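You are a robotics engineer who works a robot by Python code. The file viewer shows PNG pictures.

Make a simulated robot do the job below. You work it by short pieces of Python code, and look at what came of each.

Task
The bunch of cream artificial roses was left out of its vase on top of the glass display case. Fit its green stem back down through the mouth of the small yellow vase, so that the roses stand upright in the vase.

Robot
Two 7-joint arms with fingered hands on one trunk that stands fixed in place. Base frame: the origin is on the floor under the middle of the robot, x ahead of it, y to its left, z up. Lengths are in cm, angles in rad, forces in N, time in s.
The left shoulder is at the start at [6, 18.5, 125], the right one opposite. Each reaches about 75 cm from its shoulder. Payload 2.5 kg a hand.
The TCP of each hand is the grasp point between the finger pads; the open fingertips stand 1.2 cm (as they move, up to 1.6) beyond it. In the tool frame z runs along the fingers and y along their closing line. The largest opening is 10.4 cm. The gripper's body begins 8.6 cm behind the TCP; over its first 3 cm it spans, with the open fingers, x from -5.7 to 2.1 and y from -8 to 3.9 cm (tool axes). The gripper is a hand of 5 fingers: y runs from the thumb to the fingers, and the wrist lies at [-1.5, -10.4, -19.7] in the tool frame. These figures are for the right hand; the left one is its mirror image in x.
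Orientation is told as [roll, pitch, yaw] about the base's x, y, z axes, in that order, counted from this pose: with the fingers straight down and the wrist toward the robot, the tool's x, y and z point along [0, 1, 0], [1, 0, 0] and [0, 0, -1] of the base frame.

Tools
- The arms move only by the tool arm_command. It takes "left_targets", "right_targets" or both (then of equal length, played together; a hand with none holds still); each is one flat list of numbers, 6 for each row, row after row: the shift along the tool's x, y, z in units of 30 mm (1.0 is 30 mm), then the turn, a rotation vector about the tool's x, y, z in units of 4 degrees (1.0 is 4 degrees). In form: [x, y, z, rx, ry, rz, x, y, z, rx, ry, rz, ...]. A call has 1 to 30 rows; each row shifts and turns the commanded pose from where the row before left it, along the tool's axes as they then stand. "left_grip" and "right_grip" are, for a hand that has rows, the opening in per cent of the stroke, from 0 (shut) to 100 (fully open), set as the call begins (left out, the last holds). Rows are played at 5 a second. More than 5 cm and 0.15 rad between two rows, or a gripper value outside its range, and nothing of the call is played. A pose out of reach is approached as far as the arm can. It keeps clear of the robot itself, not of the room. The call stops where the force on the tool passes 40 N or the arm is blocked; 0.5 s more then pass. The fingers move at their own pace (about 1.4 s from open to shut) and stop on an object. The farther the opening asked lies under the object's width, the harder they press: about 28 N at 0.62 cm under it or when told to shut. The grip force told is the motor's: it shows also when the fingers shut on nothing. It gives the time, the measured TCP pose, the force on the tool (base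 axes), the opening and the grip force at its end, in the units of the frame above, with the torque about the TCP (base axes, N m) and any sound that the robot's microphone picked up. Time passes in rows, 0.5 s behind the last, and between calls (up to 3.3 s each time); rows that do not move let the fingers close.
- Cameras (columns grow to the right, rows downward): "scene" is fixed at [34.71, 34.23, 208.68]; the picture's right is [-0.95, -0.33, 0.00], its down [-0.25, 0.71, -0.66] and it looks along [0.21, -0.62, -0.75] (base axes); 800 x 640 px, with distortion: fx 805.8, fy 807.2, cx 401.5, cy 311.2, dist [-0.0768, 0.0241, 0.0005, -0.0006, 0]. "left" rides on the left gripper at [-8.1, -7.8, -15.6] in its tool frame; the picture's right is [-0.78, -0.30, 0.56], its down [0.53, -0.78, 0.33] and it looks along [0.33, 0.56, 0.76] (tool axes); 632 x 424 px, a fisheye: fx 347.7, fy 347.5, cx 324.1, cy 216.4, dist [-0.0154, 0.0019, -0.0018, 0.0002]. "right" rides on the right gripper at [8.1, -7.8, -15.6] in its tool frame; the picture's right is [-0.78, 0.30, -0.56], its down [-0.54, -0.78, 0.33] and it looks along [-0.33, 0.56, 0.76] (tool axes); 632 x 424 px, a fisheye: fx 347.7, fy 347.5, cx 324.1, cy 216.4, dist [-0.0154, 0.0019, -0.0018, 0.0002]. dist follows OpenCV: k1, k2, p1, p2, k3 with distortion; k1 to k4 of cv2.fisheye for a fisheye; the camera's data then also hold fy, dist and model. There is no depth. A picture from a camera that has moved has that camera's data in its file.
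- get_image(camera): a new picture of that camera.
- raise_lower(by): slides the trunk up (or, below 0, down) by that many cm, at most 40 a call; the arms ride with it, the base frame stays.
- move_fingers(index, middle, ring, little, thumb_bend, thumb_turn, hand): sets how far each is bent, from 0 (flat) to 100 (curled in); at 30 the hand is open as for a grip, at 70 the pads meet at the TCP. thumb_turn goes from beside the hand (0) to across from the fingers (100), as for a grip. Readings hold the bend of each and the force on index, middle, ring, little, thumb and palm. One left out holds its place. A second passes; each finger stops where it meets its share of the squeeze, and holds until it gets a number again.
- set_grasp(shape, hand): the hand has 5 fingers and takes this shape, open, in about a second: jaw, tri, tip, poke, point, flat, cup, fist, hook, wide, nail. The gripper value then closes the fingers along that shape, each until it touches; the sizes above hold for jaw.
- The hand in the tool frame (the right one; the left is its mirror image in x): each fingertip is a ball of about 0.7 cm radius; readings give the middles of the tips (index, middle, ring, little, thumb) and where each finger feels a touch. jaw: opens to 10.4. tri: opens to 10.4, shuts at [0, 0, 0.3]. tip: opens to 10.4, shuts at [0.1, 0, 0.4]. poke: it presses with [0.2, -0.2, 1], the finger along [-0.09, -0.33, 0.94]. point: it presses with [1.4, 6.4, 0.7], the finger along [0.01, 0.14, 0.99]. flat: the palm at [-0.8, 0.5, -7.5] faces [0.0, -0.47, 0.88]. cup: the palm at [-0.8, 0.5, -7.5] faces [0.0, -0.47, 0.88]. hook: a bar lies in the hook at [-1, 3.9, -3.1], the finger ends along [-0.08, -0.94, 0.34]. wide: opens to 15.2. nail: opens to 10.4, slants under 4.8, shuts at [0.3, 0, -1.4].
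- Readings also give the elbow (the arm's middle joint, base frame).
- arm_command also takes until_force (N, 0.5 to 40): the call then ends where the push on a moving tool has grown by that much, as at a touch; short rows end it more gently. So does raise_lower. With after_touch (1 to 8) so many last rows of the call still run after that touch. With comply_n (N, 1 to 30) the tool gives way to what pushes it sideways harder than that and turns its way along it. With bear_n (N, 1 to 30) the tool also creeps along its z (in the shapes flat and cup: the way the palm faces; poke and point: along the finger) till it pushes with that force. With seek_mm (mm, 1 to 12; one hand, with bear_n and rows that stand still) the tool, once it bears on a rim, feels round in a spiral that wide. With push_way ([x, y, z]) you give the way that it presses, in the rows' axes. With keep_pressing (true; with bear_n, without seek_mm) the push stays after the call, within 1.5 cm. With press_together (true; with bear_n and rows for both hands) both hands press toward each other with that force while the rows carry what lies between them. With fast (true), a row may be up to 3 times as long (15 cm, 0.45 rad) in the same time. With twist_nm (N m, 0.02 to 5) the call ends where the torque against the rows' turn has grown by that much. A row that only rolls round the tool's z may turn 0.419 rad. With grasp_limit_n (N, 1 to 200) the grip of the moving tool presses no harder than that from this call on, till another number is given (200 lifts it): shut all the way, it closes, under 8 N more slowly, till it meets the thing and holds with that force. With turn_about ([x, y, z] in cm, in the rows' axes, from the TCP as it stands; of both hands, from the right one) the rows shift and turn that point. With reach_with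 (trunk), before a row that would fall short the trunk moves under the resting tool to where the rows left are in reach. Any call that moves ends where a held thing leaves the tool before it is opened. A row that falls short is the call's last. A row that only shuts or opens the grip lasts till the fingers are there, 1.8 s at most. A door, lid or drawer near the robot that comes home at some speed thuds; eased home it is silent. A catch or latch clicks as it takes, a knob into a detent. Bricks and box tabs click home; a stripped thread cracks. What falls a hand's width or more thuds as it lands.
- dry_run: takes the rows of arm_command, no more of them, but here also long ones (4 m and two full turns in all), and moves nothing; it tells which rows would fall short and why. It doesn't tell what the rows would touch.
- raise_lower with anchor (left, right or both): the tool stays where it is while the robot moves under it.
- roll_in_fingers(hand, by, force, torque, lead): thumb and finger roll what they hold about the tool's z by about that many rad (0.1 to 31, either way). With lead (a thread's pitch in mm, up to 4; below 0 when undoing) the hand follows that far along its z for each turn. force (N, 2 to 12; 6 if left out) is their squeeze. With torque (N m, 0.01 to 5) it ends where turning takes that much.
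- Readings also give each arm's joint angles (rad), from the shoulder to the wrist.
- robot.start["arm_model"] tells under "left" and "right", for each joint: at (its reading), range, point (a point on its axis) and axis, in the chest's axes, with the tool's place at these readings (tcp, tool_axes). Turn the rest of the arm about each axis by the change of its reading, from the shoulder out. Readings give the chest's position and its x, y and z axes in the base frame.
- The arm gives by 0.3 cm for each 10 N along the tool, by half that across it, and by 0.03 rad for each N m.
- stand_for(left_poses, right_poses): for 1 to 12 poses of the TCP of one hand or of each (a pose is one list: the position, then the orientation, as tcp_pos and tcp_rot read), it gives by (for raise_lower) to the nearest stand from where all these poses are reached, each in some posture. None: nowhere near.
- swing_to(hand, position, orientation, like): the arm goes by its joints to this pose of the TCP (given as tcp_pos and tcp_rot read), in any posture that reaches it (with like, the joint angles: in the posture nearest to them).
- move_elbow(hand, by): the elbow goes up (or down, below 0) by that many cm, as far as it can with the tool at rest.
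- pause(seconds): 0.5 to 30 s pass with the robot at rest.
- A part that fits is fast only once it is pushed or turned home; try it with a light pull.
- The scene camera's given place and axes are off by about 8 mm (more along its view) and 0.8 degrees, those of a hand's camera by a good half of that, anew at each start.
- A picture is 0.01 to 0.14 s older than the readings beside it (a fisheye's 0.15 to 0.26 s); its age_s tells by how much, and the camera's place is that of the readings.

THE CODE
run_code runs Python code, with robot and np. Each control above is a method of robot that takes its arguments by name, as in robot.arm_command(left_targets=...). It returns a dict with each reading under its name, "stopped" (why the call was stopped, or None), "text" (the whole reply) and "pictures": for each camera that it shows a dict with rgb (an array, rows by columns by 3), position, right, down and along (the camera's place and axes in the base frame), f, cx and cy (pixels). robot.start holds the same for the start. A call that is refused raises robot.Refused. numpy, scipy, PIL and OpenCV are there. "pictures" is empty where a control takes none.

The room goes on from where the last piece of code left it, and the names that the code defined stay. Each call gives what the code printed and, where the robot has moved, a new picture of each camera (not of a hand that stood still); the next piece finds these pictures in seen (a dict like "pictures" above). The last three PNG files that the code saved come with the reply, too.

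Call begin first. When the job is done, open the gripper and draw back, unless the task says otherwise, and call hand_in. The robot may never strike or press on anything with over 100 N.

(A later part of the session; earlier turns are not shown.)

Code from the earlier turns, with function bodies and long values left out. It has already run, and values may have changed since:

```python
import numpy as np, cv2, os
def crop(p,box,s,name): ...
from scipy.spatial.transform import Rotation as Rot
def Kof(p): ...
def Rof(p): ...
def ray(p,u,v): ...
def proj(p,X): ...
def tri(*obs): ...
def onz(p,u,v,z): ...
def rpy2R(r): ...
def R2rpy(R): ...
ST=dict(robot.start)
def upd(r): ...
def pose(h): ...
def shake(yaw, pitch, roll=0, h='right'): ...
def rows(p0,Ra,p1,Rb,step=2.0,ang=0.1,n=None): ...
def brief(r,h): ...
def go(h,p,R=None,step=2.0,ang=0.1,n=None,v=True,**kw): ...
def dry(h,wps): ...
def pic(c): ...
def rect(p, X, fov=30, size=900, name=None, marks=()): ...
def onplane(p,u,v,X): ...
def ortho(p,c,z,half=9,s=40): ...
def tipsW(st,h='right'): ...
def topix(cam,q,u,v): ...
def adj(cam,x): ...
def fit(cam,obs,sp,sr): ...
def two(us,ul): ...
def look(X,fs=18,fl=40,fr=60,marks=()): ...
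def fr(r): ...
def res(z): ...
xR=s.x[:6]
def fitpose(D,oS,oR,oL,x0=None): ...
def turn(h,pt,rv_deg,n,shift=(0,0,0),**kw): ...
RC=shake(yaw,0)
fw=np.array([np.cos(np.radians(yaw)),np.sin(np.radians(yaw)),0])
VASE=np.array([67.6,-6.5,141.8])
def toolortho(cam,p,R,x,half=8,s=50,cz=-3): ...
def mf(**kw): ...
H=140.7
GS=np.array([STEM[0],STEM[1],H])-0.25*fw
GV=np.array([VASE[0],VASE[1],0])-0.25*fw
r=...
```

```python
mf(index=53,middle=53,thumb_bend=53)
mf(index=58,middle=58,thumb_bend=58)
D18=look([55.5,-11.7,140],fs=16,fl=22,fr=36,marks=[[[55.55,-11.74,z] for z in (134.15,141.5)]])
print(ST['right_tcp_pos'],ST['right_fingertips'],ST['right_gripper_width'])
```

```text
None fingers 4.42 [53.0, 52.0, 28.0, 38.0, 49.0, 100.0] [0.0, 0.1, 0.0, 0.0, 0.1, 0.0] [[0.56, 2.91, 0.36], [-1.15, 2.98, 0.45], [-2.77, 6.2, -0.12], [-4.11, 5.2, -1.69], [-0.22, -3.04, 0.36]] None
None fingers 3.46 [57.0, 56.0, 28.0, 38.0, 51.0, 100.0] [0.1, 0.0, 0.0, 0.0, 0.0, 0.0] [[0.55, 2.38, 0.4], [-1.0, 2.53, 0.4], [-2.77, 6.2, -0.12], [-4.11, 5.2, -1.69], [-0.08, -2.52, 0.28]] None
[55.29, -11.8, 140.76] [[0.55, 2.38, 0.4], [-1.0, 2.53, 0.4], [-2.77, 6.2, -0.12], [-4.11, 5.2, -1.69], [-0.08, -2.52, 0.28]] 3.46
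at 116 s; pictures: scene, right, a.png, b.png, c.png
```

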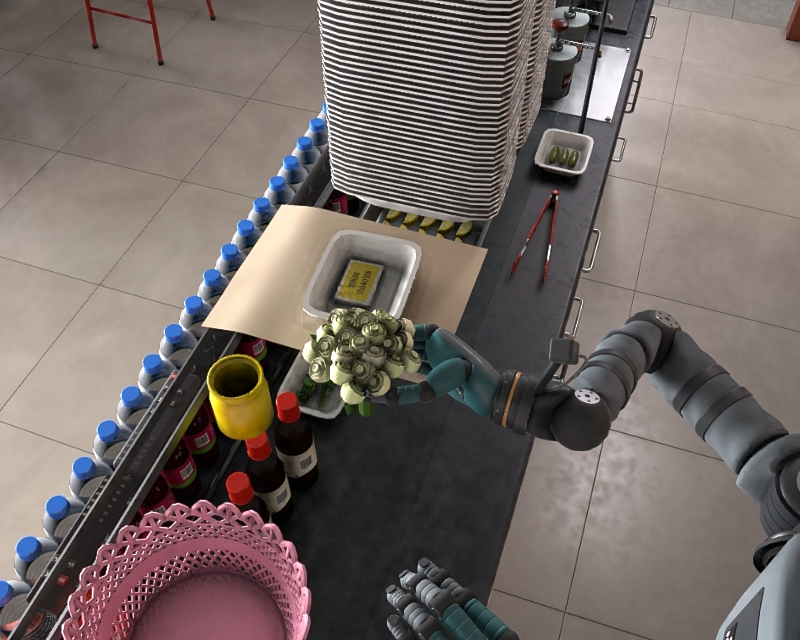

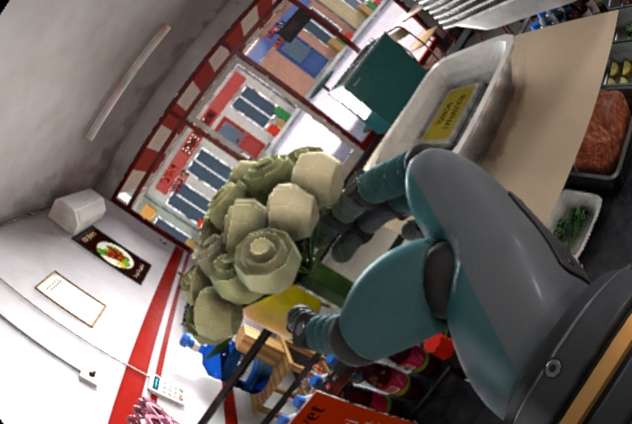

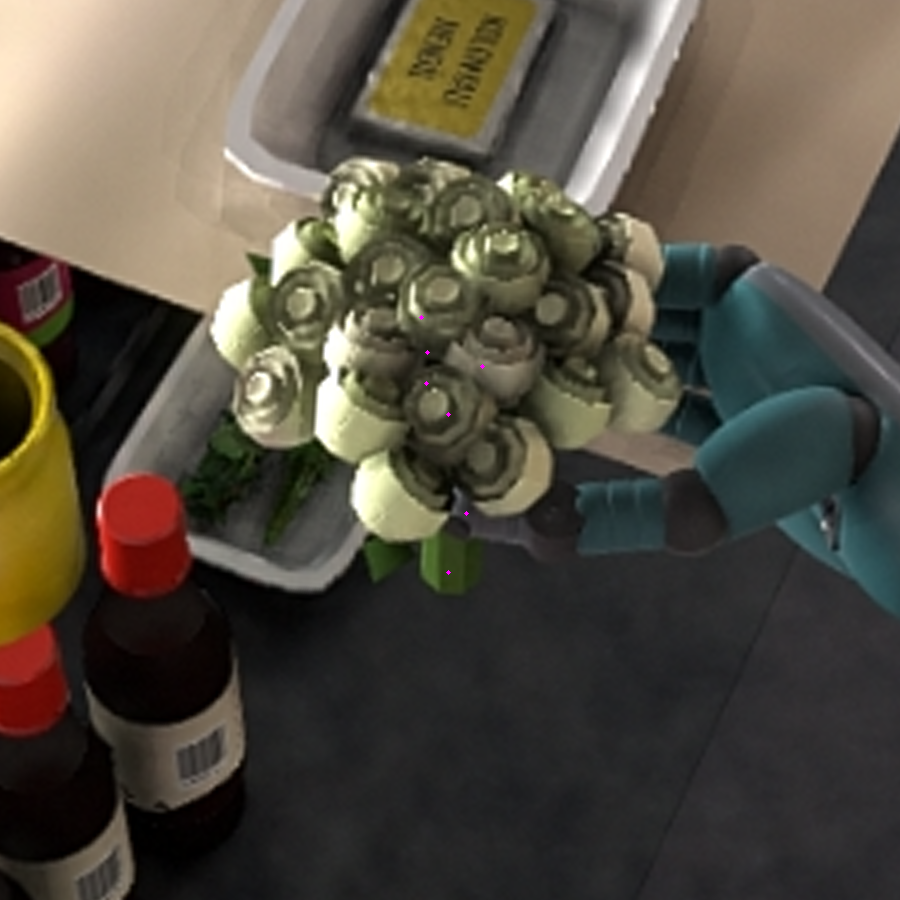

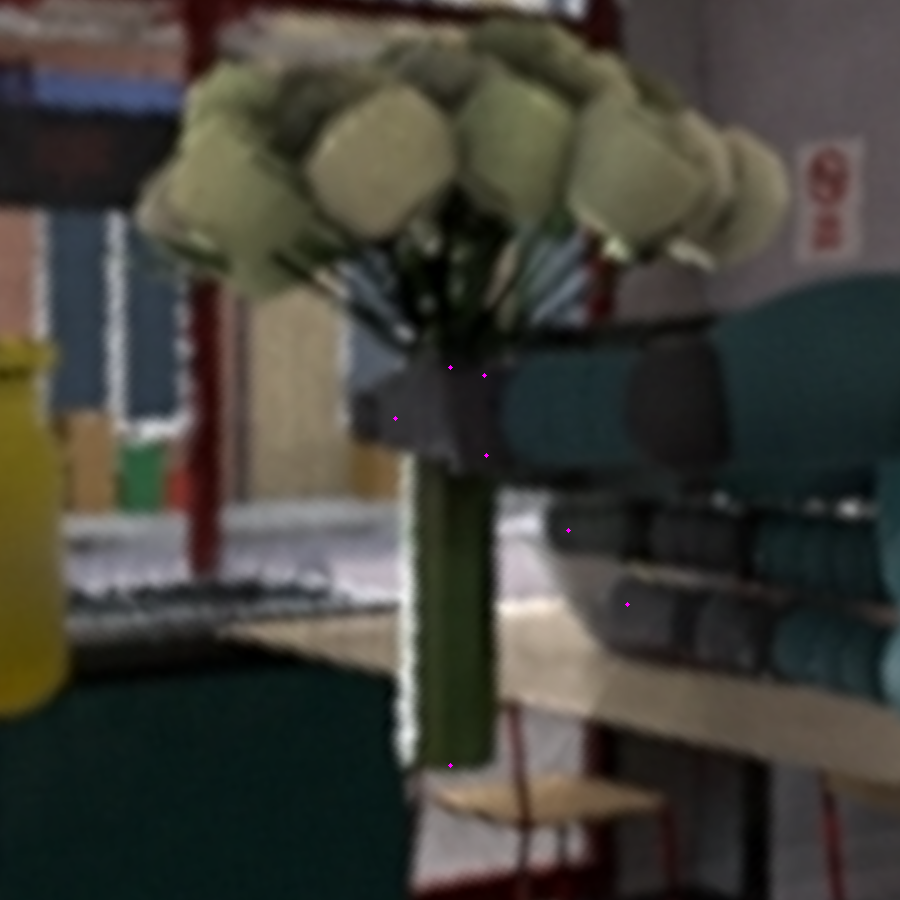

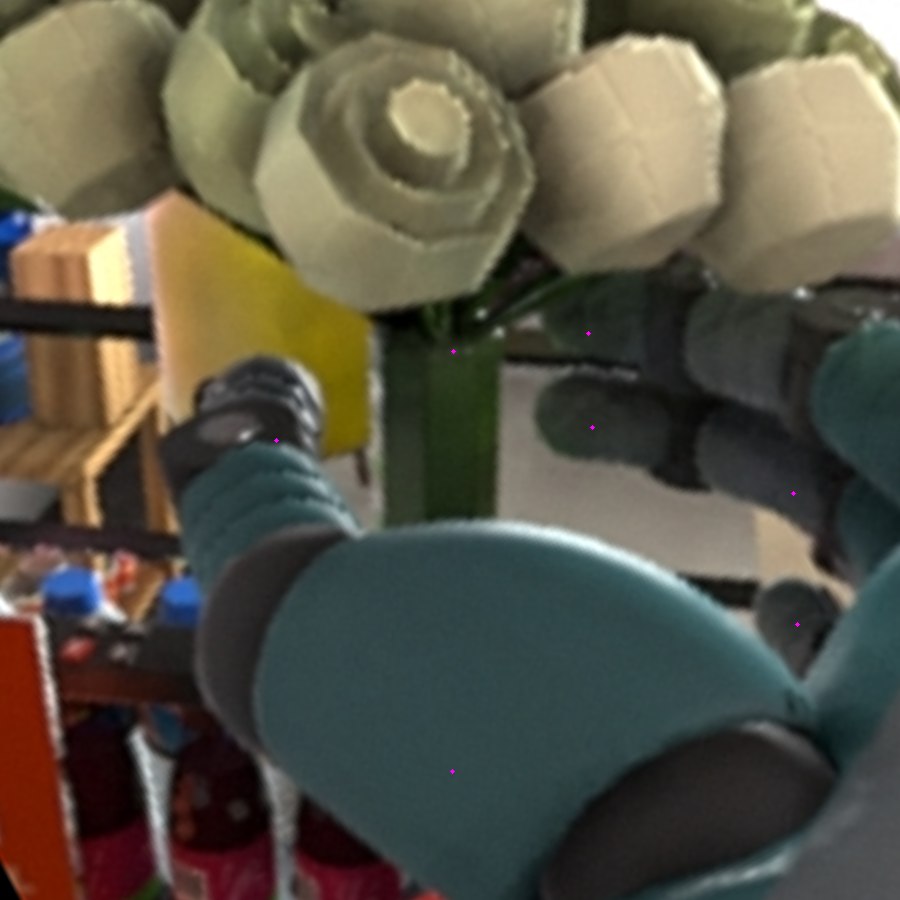

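```python
r=upd(robot.arm_command(right_targets=[-0.1/3,0.075/3,0,0,0,0]*2,grasp_limit_n=8,until_force=3)); print(r['stopped'],r['right_tcp_pos'],r['right_shape'],r['right_bend'])
mf(index=61,middle=61,thumb_bend=61)
mf(index=72,middle=72,thumb_bend=72)
r=upd(robot.pause(seconds=1.5)); fr(r); print(r['right_fingertips'],r['right_bend'],r['right_mean force'])
D19=look([55.5,-11.7,140],fs=16,fl=22,fr=36,marks=[[[55.55,-11.74,z] for z in (134.15,141.5)]]); fr(ST)
```

```text
None [55.45, -11.86, 140.6] fingers [57.0, 56.0, 28.0, 38.0, 51.0, 100.0]
None fingers 2.42 [60.0, 61.0, 28.0, 38.0, 62.0, 100.0] [0.1, 0.0, 0.0, 0.0, 0.0, 0.1] [[0.64, 1.87, 0.46], [-1.12, 1.81, 0.36], [-2.77, 6.2, -0.12], [-4.11, 5.2, -1.69], [-0.04, -1.86, 0.35]] None
None fingers 1.52 [61.0, 63.0, 28.0, 38.0, 67.0, 100.0] [2.1, 2.1, 0.1, 0.1, 4.2, 0.1] [[0.66, 1.66, 0.45], [-1.05, 1.59, 0.52], [-2.77, 6.2, -0.12], [-4.11, 5.2, -1.69], [0.03, -1.08, 0.26]] [[0.7, 1.16, 0.36], [-1.14, 1.0, 0.46], None, None, [0.03, -0.52, 0.17]]
None 1.46 3.5 [1.6, 1.9, 0.1, 0.0, 3.6, 0.0] [0.3, 0.6, 0.1] [('right_touch', [[0.76, 1.09, 0.38], [-1.16, 1.04, 0.33], None, None, [0.03, -0.56, 0.2]])]
[[0.66, 1.66, 0.45], [-1.22, 1.56, 0.54], [-2.77, 6.2, -0.12], [-4.11, 5.2, -1.69], [0.03, -1.08, 0.26]] [61.0, 63.0, 28.0, 38.0, 66.0, 100.0] [0.08, 0.01, 0.0]
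None 1.43 3.5 [1.5, 1.9, 0.0, 0.0, 3.4, 0.0] [-0.9, 0.0, -0.4] [('right_touch', [[0.7, 1.13, 0.36], [-1.11, 1.06, 0.4], None, None, [-0.06, -0.64, 0.24]])]
at 121 s; pictures: scene, right, a.png, b.png, c.png
```

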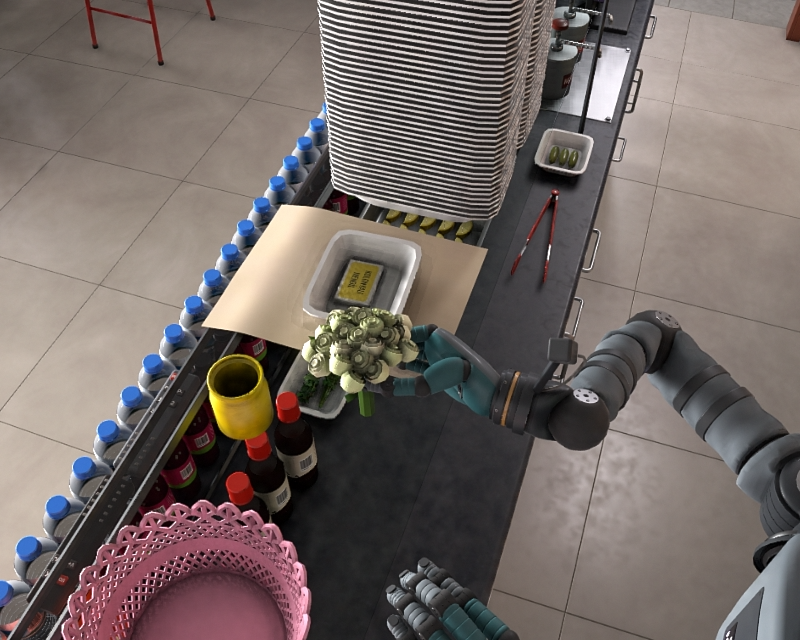

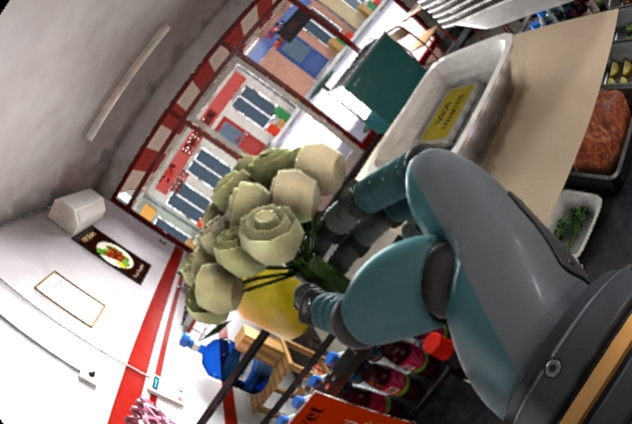

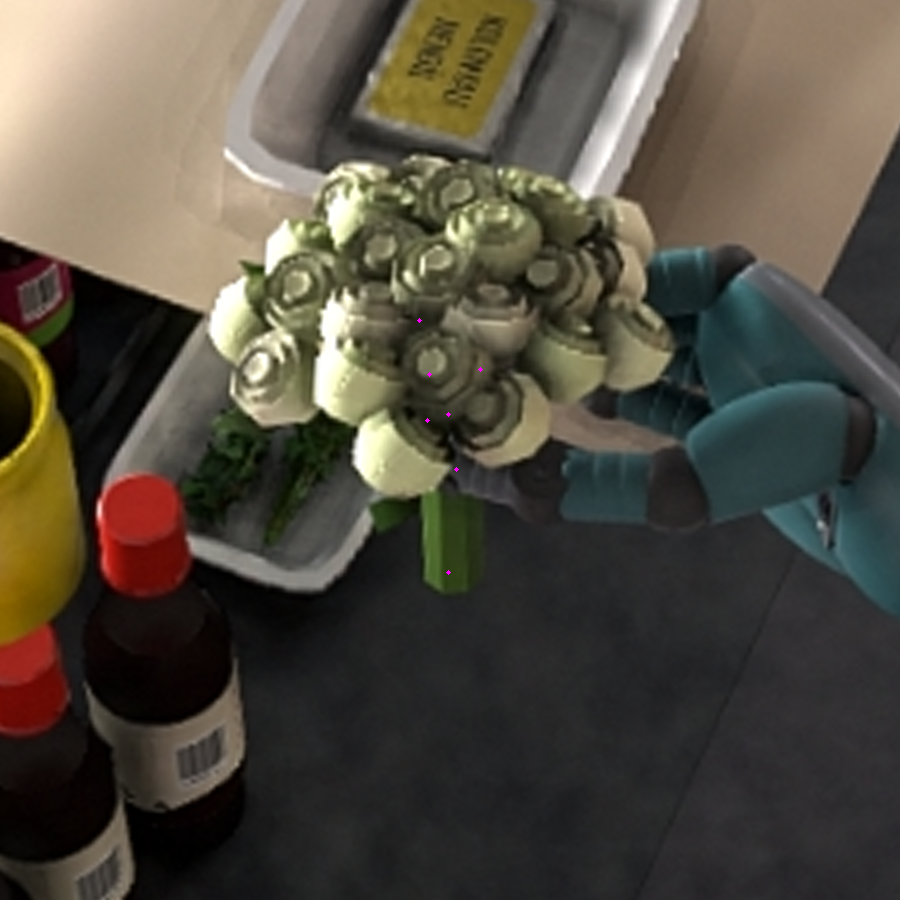

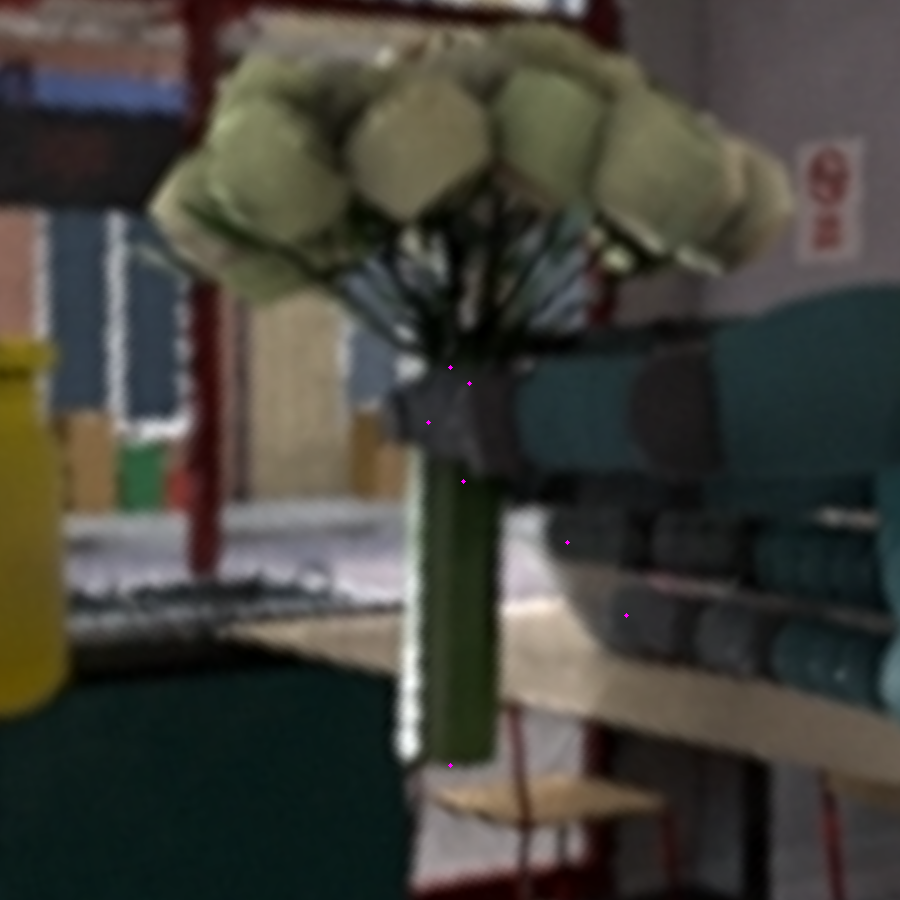

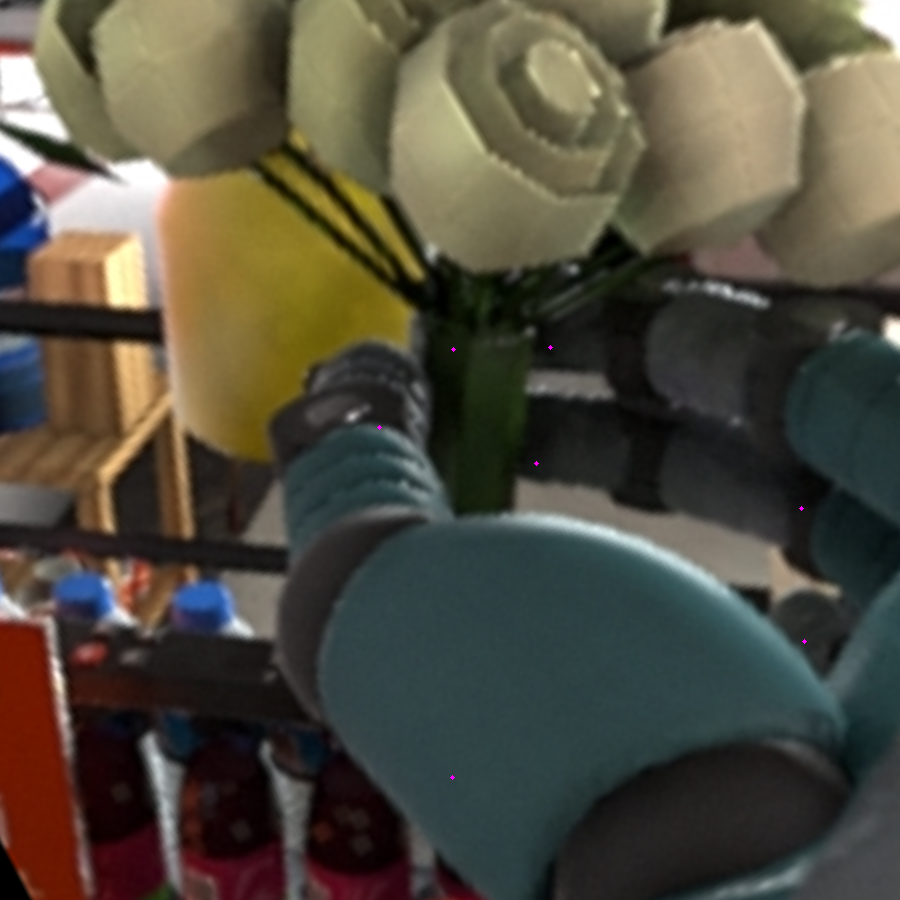

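```python
p,R=pose('right')
r=go('right',p+[0,0,1.2],R,step=0.25,v=False); fr(r); print(r['right_fingertips'])
r=upd(robot.pause(seconds=2)); fr(r); print(r['right_fingertips'],r['right_mean force'],r['right_tcp_pos'])
D20=look([55.5,-11.7,140],fs=16,fl=22,fr=36,marks=[[[55.55,-11.74,z] for z in (134.15,141.5)]]); fr(ST)
```

```text
None 1.38 3.4 [1.5, 1.6, 0.1, 0.0, 3.1, 0.0] [0.8, -0.3, -0.3] [('right_touch', [[0.73, 1.02, 0.42], [-1.09, 0.91, 0.33], None, None, [0.03, -0.66, 0.26]])]
[[0.65, 1.56, 0.46], [-1.22, 1.56, 0.54], [-2.77, 6.2, -0.12], [-4.11, 5.2, -1.69], [-0.03, -1.24, 0.19]]
None 1.37 2.5 [1.3, 1.4, 0.1, 0.1, 2.9, 0.0] [0.1, -0.4, 0.0] [('right_touch', [[0.67, 1.0, 0.43], [-1.07, 0.93, 0.33], None, None, [-0.06, -0.45, 0.26]])]
[[0.65, 1.56, 0.46], [-1.22, 1.56, 0.54], [-2.77, 6.2, -0.12], [-4.11, 5.2, -1.69], [0.01, -1.1, 0.21]] [0.04, 0.21, -0.32] [55.33, -11.82, 141.68]
None 1.36 2.9 [1.2, 1.5, 0.0, 0.1, 2.8, 0.0] [0.0, 0.0, 0.1] [('right_touch', [[0.69, 1.04, 0.41], [-1.11, 0.9, 0.28], None, None, [-0.02, -0.49, 0.25]])]
at 125 s; pictures: scene, right, a.png, b.png, c.png
```

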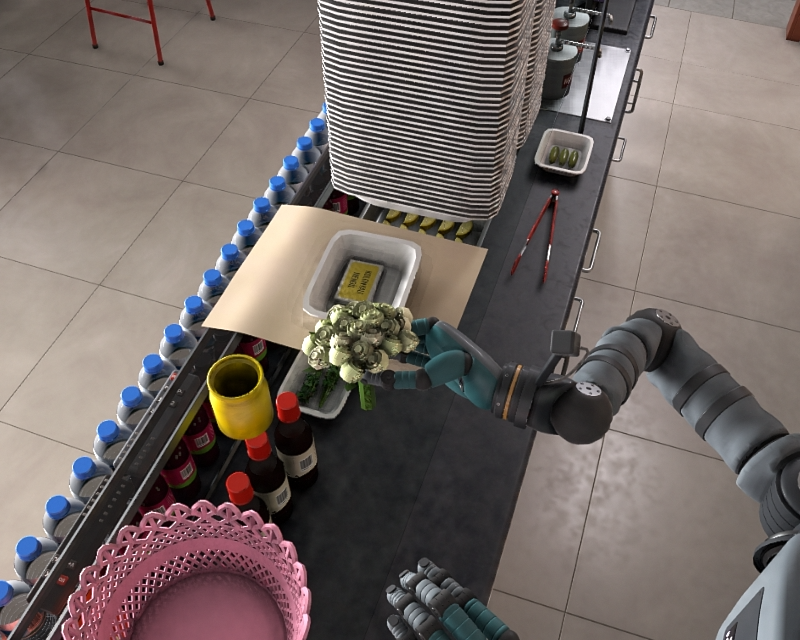

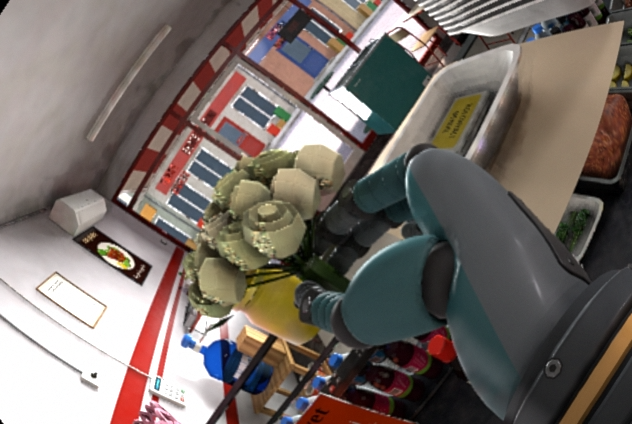

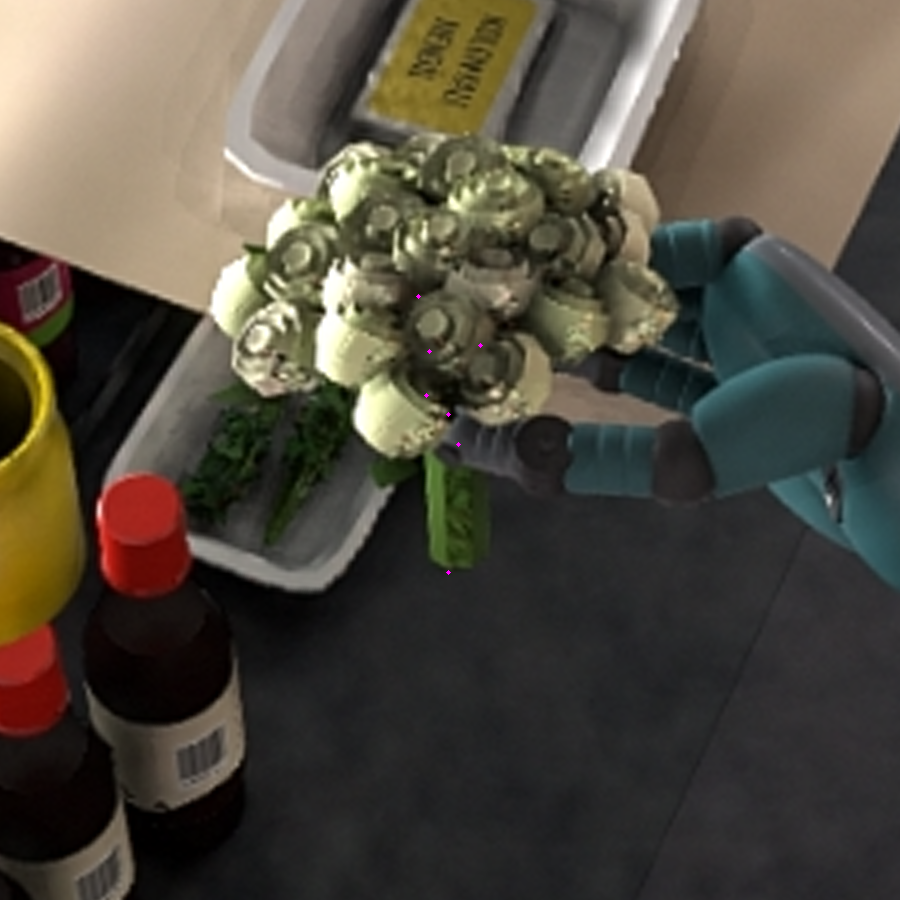

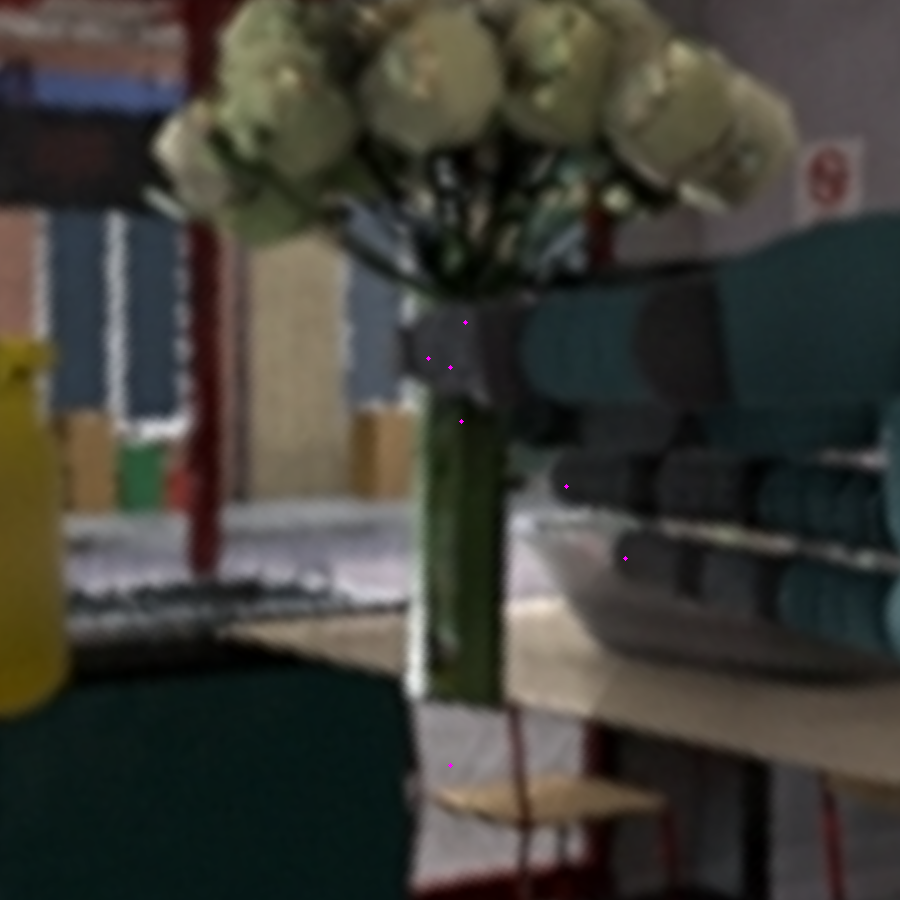

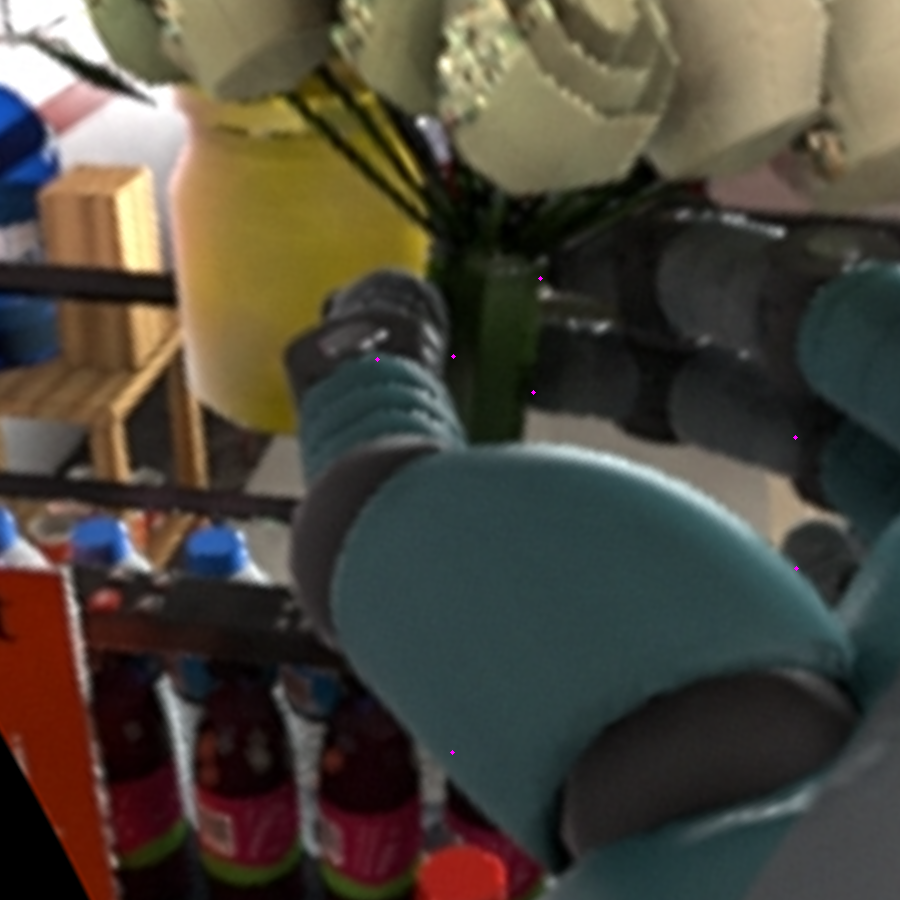

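```python
fb,Rb=fitpose(D20,{'b1':(258,338),'b2':(299,252),'b3':(381,218),'b4':(445,228),'b5':(498,181),'b6':(461,162),'b7':(544,238),'b9':(432,322),'foot':(457,549)},{},{'foot':(461,701),'top':(469,300)})
p,R=pose('right'); footT=R.T@(fb-p); axT=R.T@Rb.apply([0,0,1]); print(footT.round(2),axT.round(3))
r=go('right',p+[0,0,8.3],R,step=0.8,v=False); fr(r)
# turn so that the stem is vertical, and go over the vase
ax=R@axT; c=np.cross(ax,[0,0,1]); Rn=Rot.from_rotvec(c/np.linalg.norm(c)*np.arcsin(np.linalg.norm(c))).as_matrix()@R
tgt=np.array([VASE[0],VASE[1],143.6])-Rn@footT; print(tgt)
if r['right_finger forces'][4]>1.5:
    r=go('right',tgt,Rn,step=0.9)
D21=look([67.6,-6.5,145],fs=20,fl=24,fr=50,marks=[[VASE]]); fr(ST)
```

```text
foot [ 55.2  -11.73 135.45] rotvec [3.1 2.4 3.1] axis [ 0.044 -0.052  0.998] tilt 3.9 res 0.85
[-6.23 -0.12 -0.07] [0.998 0.065 0.008]
None 1.27 2.7 [1.2, 1.3, 0.0, 0.0, 2.4, 0.0] [0.0, 0.8, 0.3] [('right_touch', [[0.7, 0.95, 0.42], [-1.09, 0.85, 0.27], None, None, [-0.02, -0.38, 0.2]])]
[ 67.45280333  -6.2599768  149.82704551]
stopped: None
  tcp_pos [67.35, -6.18, 150.0]
  tcp_rot [1.577, -0.066, -0.955]
  contact_force [-0.2, 0.0, -0.8]
  ft_torque [0.02, -0.01, 0.02]
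  gripper_width 1.26
  gripper_force 2.7
  bend [62.0, 64.0, 28.0, 38.0, 67.0, 100.0]
  finger forces [1.2, 1.4, 0.0, 0.1, 2.4, 0.1]
  fingertips [[0.65, 1.56, 0.46], [-1.24, 1.36, 0.44], [-2.77, 6.2, -0.12], [-4.11, 5.2, -1.69], [0.11, -0.99, 0.16]]
  joint angles [1.731, 0.358, -1.079, 1.312, 0.284, -1.091, 2.473]
  elbow [31.5, -26.37, 133.82]
None 1.26 2.9 [1.2, 1.2, 0.0, 0.1, 2.4, 0.1] [-0.5, -1.6, -0.1] [('right_touch', [[0.68, 1.05, 0.43], [-1.08, 0.89, 0.32], None, None, [0.03, -0.43, 0.23]])]
at 132 s; pictures: scene, right, a.png, b.png, c.png
```

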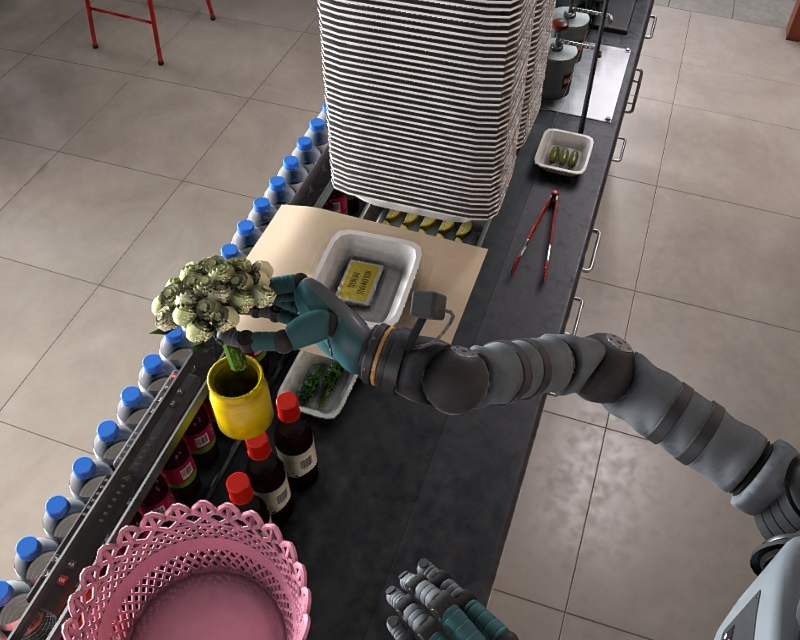

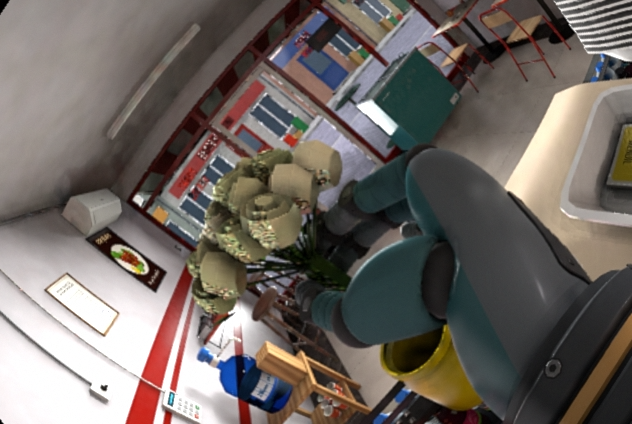

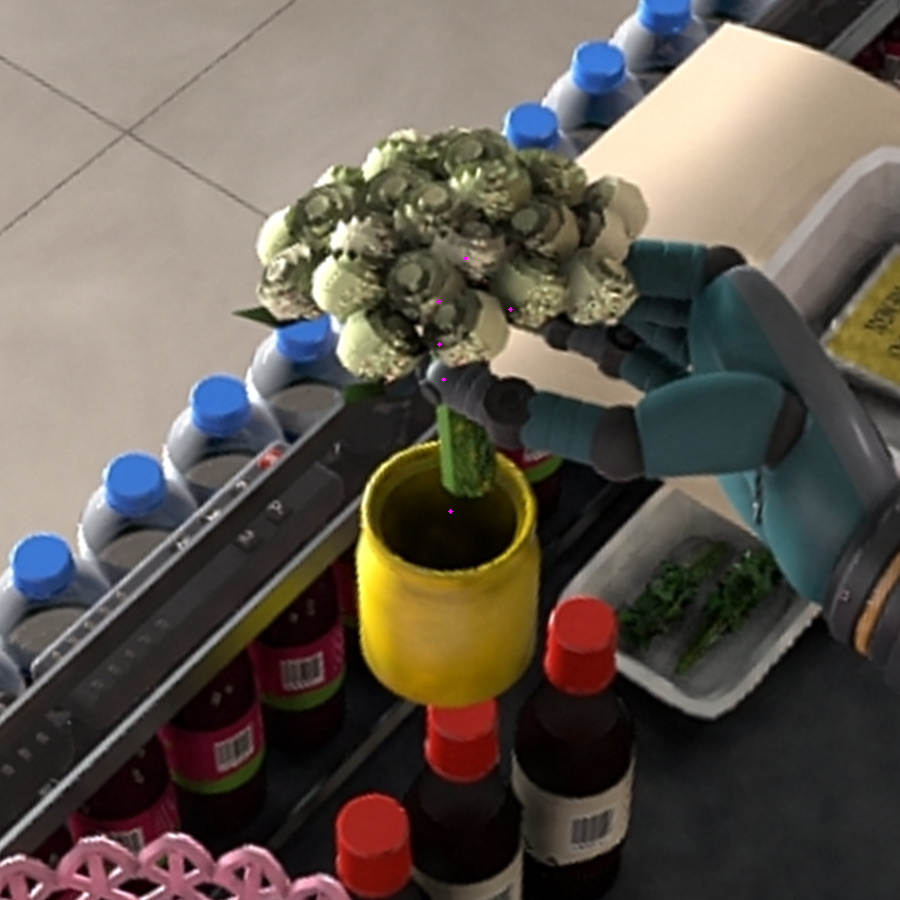

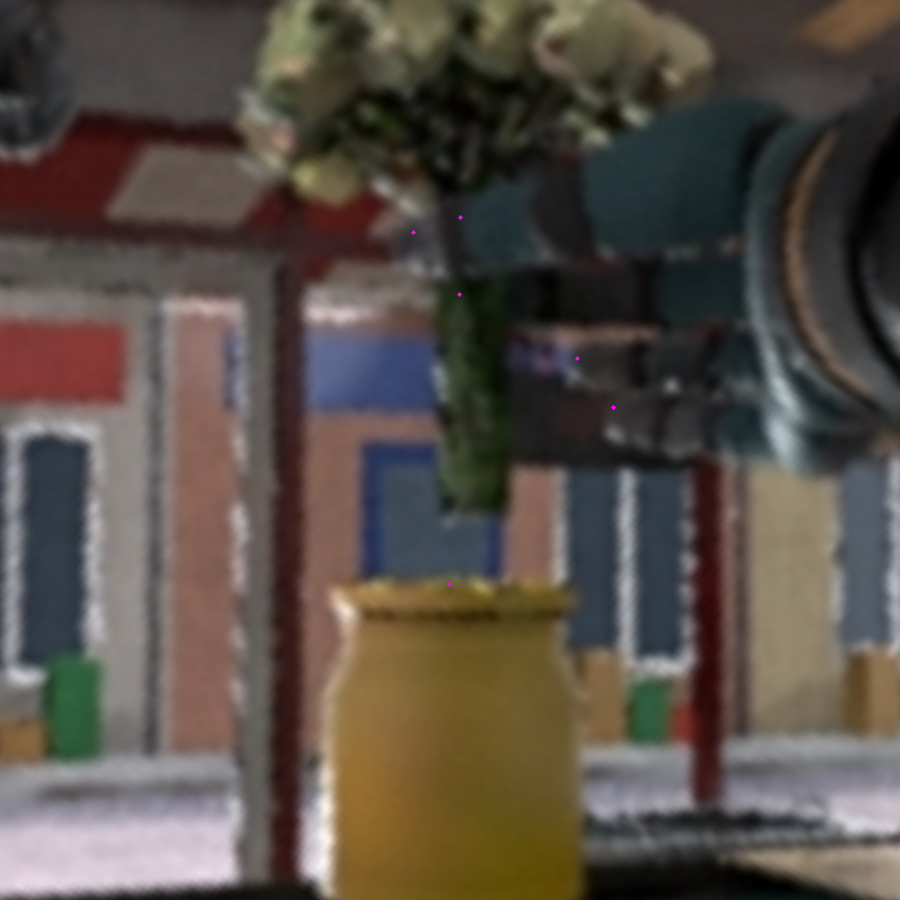

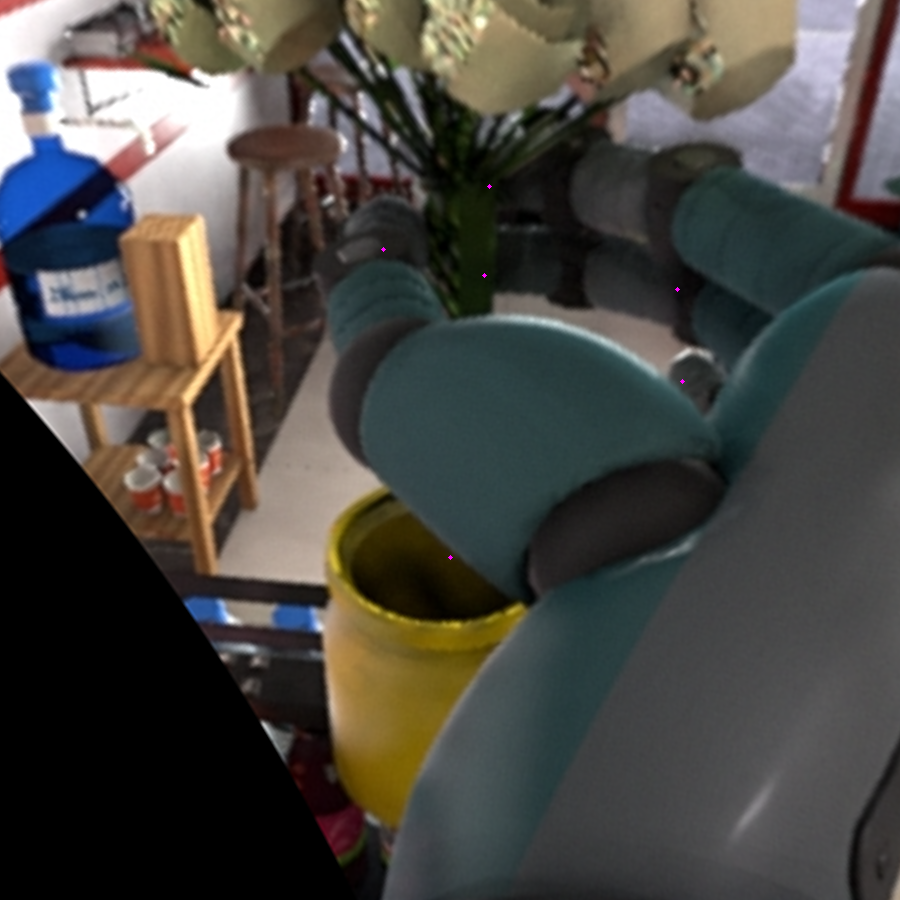

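```python
qs,ql=D21['qs'],D21['ql']
ft,e=tri((qs,469,478),(ql,476,515)); vm,e2=tri((qs,450,509),(ql,454,586)); print(ft,e,vm,e2)
tp,e3=tri((ql,468,200),(adj(D21['right'],xR),*topix(D21['right'],D21['qr'],463,175))); print('top',tp,e3)
d=vm-ft; d[2]=0; print(d)
p,R=pose('right')
r=go('right',p+d,R,step=0.3,v=False)
r=go('right',p+d+[0,0,-3.5],R,step=0.35,until_force=2,v=False); fr(r); print(r['right_tcp_pos'],r['right_elbow'])
D22=look([67.6,-6.5,144],fs=18,fl=22,fr=50,marks=[[VASE]]); fr(ST)
```

```text
[ 67.18  -6.98 143.44] [0.01, 0.01] [ 67.68  -6.62 141.75] [0.01, 0.01]
top [ 67.37  -6.85 151.03] [0.03, 0.03]
[0.5  0.36 0.  ]
None 1.25 2.1 [1.1, 1.3, 0.1, 0.0, 2.2, 0.0] [-0.3, 0.1, -0.1] [('right_touch', [[0.66, 1.03, 0.46], [-1.22, 0.89, 0.29], None, None, [0.01, -0.4, 0.11]])]
[67.84, -5.86, 146.51] [31.38, -26.61, 132.43]
None 1.25 2.0 [1.2, 1.1, 0.0, 0.0, 2.3, 0.0] [0.4, -0.4, 0.3] [('right_touch', [[0.7, 1.02, 0.32], [-1.13, 0.8, 0.28], None, None, [0.0, -0.43, 0.24]])]
at 136 s; pictures: scene, right, a.png, b.png, c.png
```

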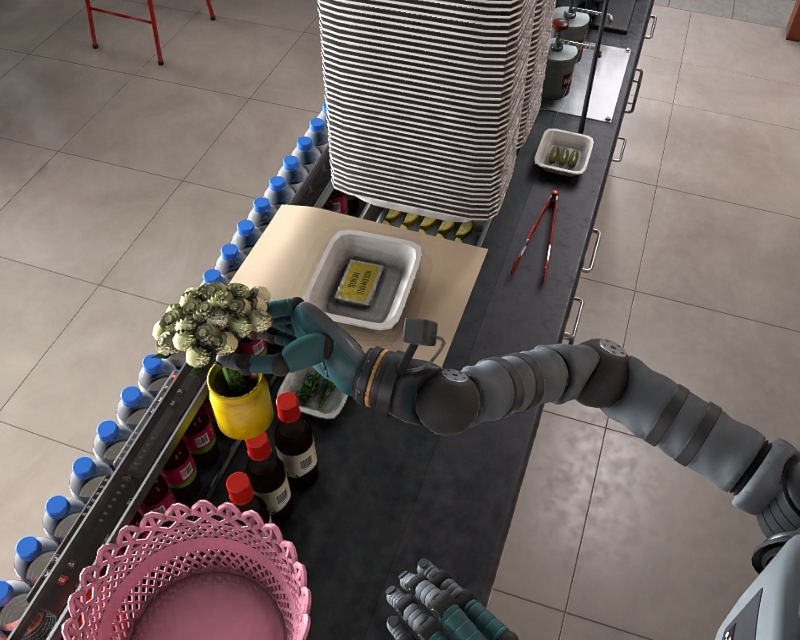

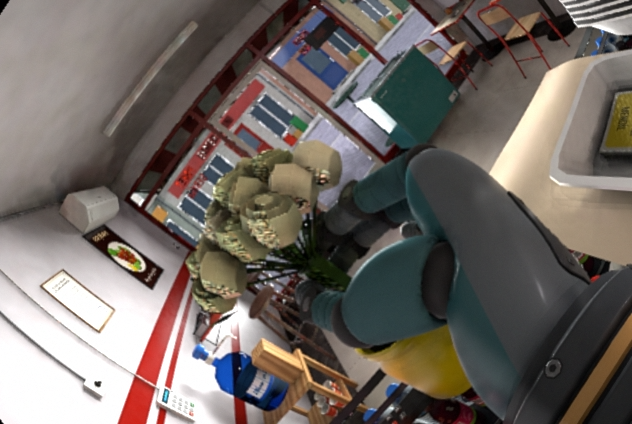

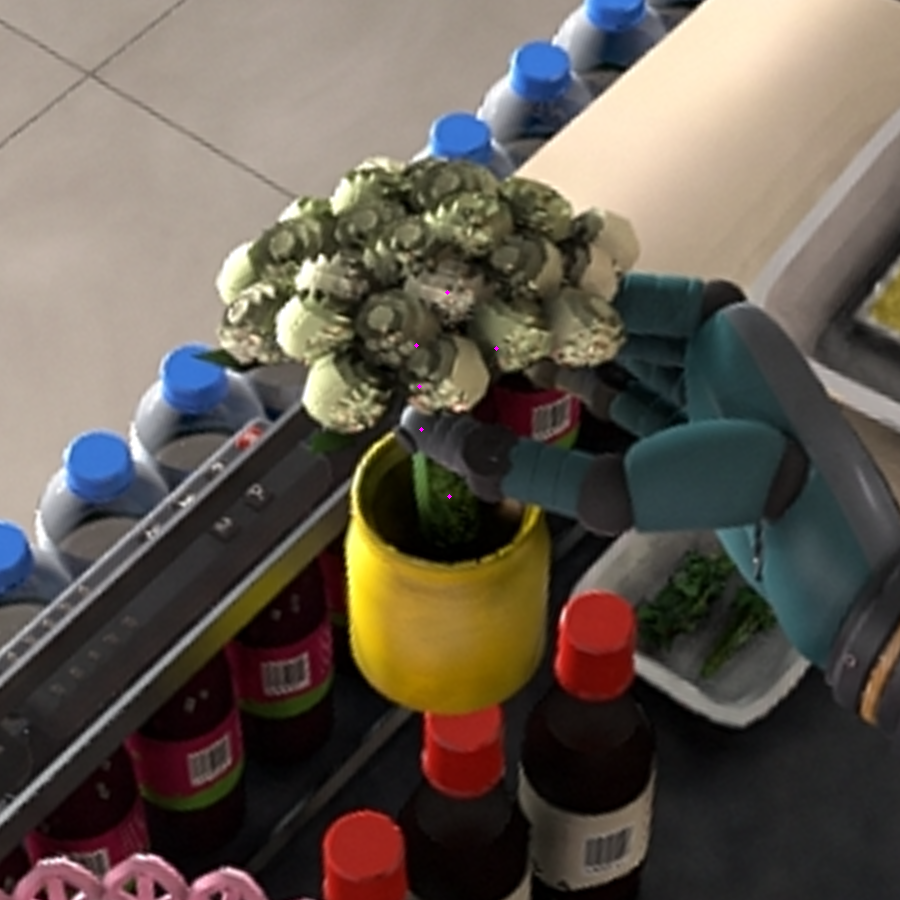

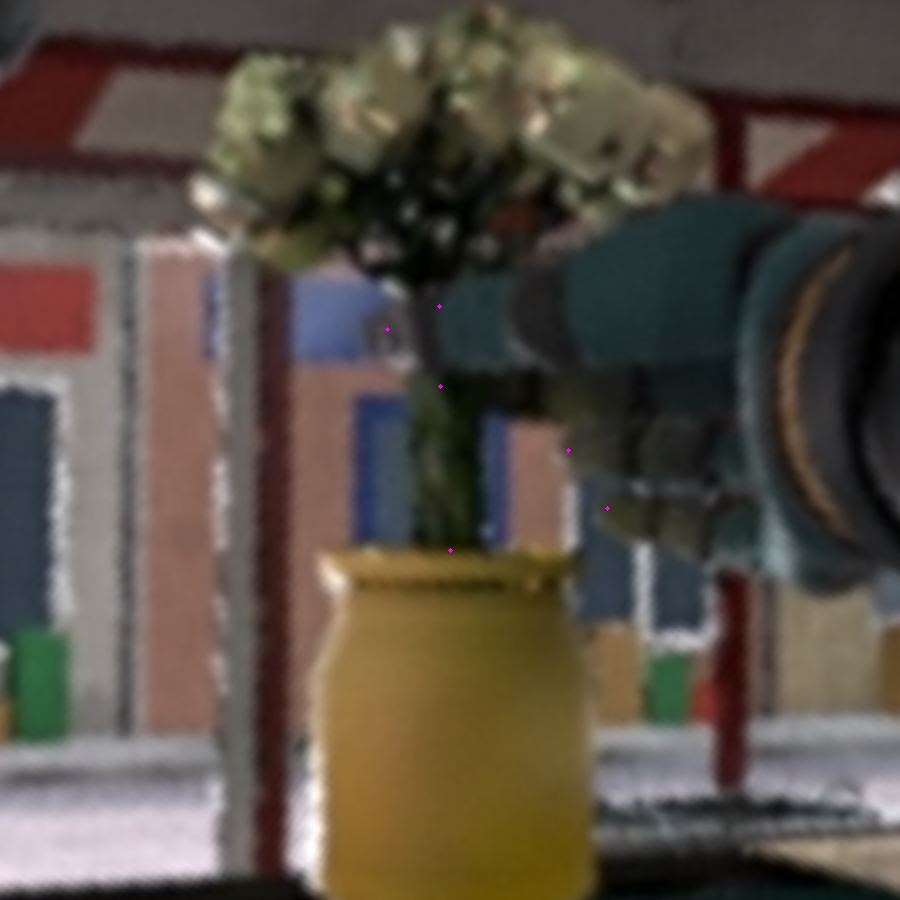

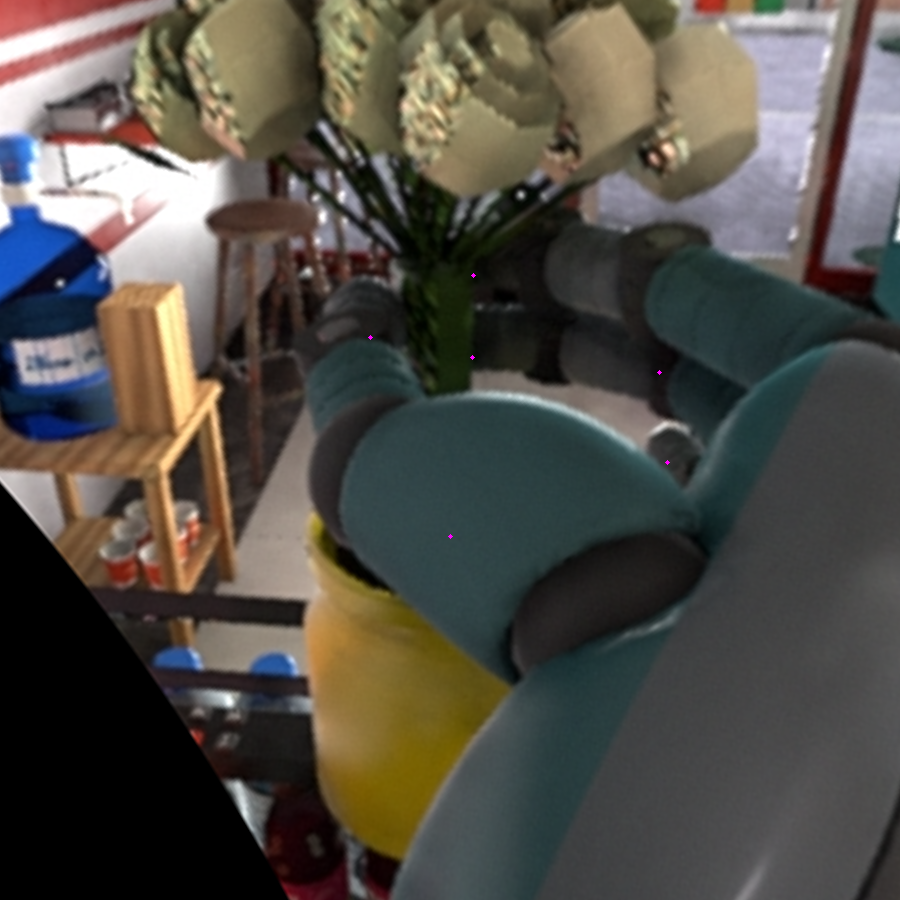

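```python
r=turn('right',[67.68,-6.62,141.75],[2*0.92,-2*0.39,0],3); fr(r)
p,R=pose('right')
r=go('right',p+[0,0,143.95-p[2]],R,step=0.25,until_force=1.5,v=False); fr(r); print(r['right_tcp_pos'],r['right_elbow'],r['right_fingertips'])
D23=look([67.6,-6.5,143],fs=18,fl=22,fr=50,marks=[[VASE]]); fr(ST)
```

```text
None 1.25 2.4 [1.3, 1.2, 0.0, 0.0, 2.2, 0.1] [-0.2, -0.2, -1.0] [('right_touch', [[0.67, 1.02, 0.38], [-1.15, 0.79, 0.33], None, None, [0.01, -0.41, 0.17]])]
None 1.25 2.7 [1.2, 1.1, 0.0, 0.0, 2.3, 0.0] [-0.1, 0.1, -0.6] [('right_touch', [[0.71, 0.99, 0.44], [-1.09, 0.81, 0.3], None, None, [0.02, -0.44, 0.15]])]
[67.72, -5.88, 144.0] [31.58, -27.41, 130.18] [[0.65, 1.56, 0.46], [-1.15, 1.41, 0.4], [-2.77, 6.2, -0.12], [-4.11, 5.2, -1.69], [0.11, -0.99, 0.16]]
None 1.25 2.5 [1.1, 1.2, 0.0, 0.1, 2.4, 0.0] [0.3, 0.5, 0.0] [('right_touch', [[0.66, 0.96, 0.46], [-1.09, 0.81, 0.37], None, None, [0.01, -0.34, 0.17]])]
at 140 s; pictures: scene, right, a.png, b.png, c.png
```

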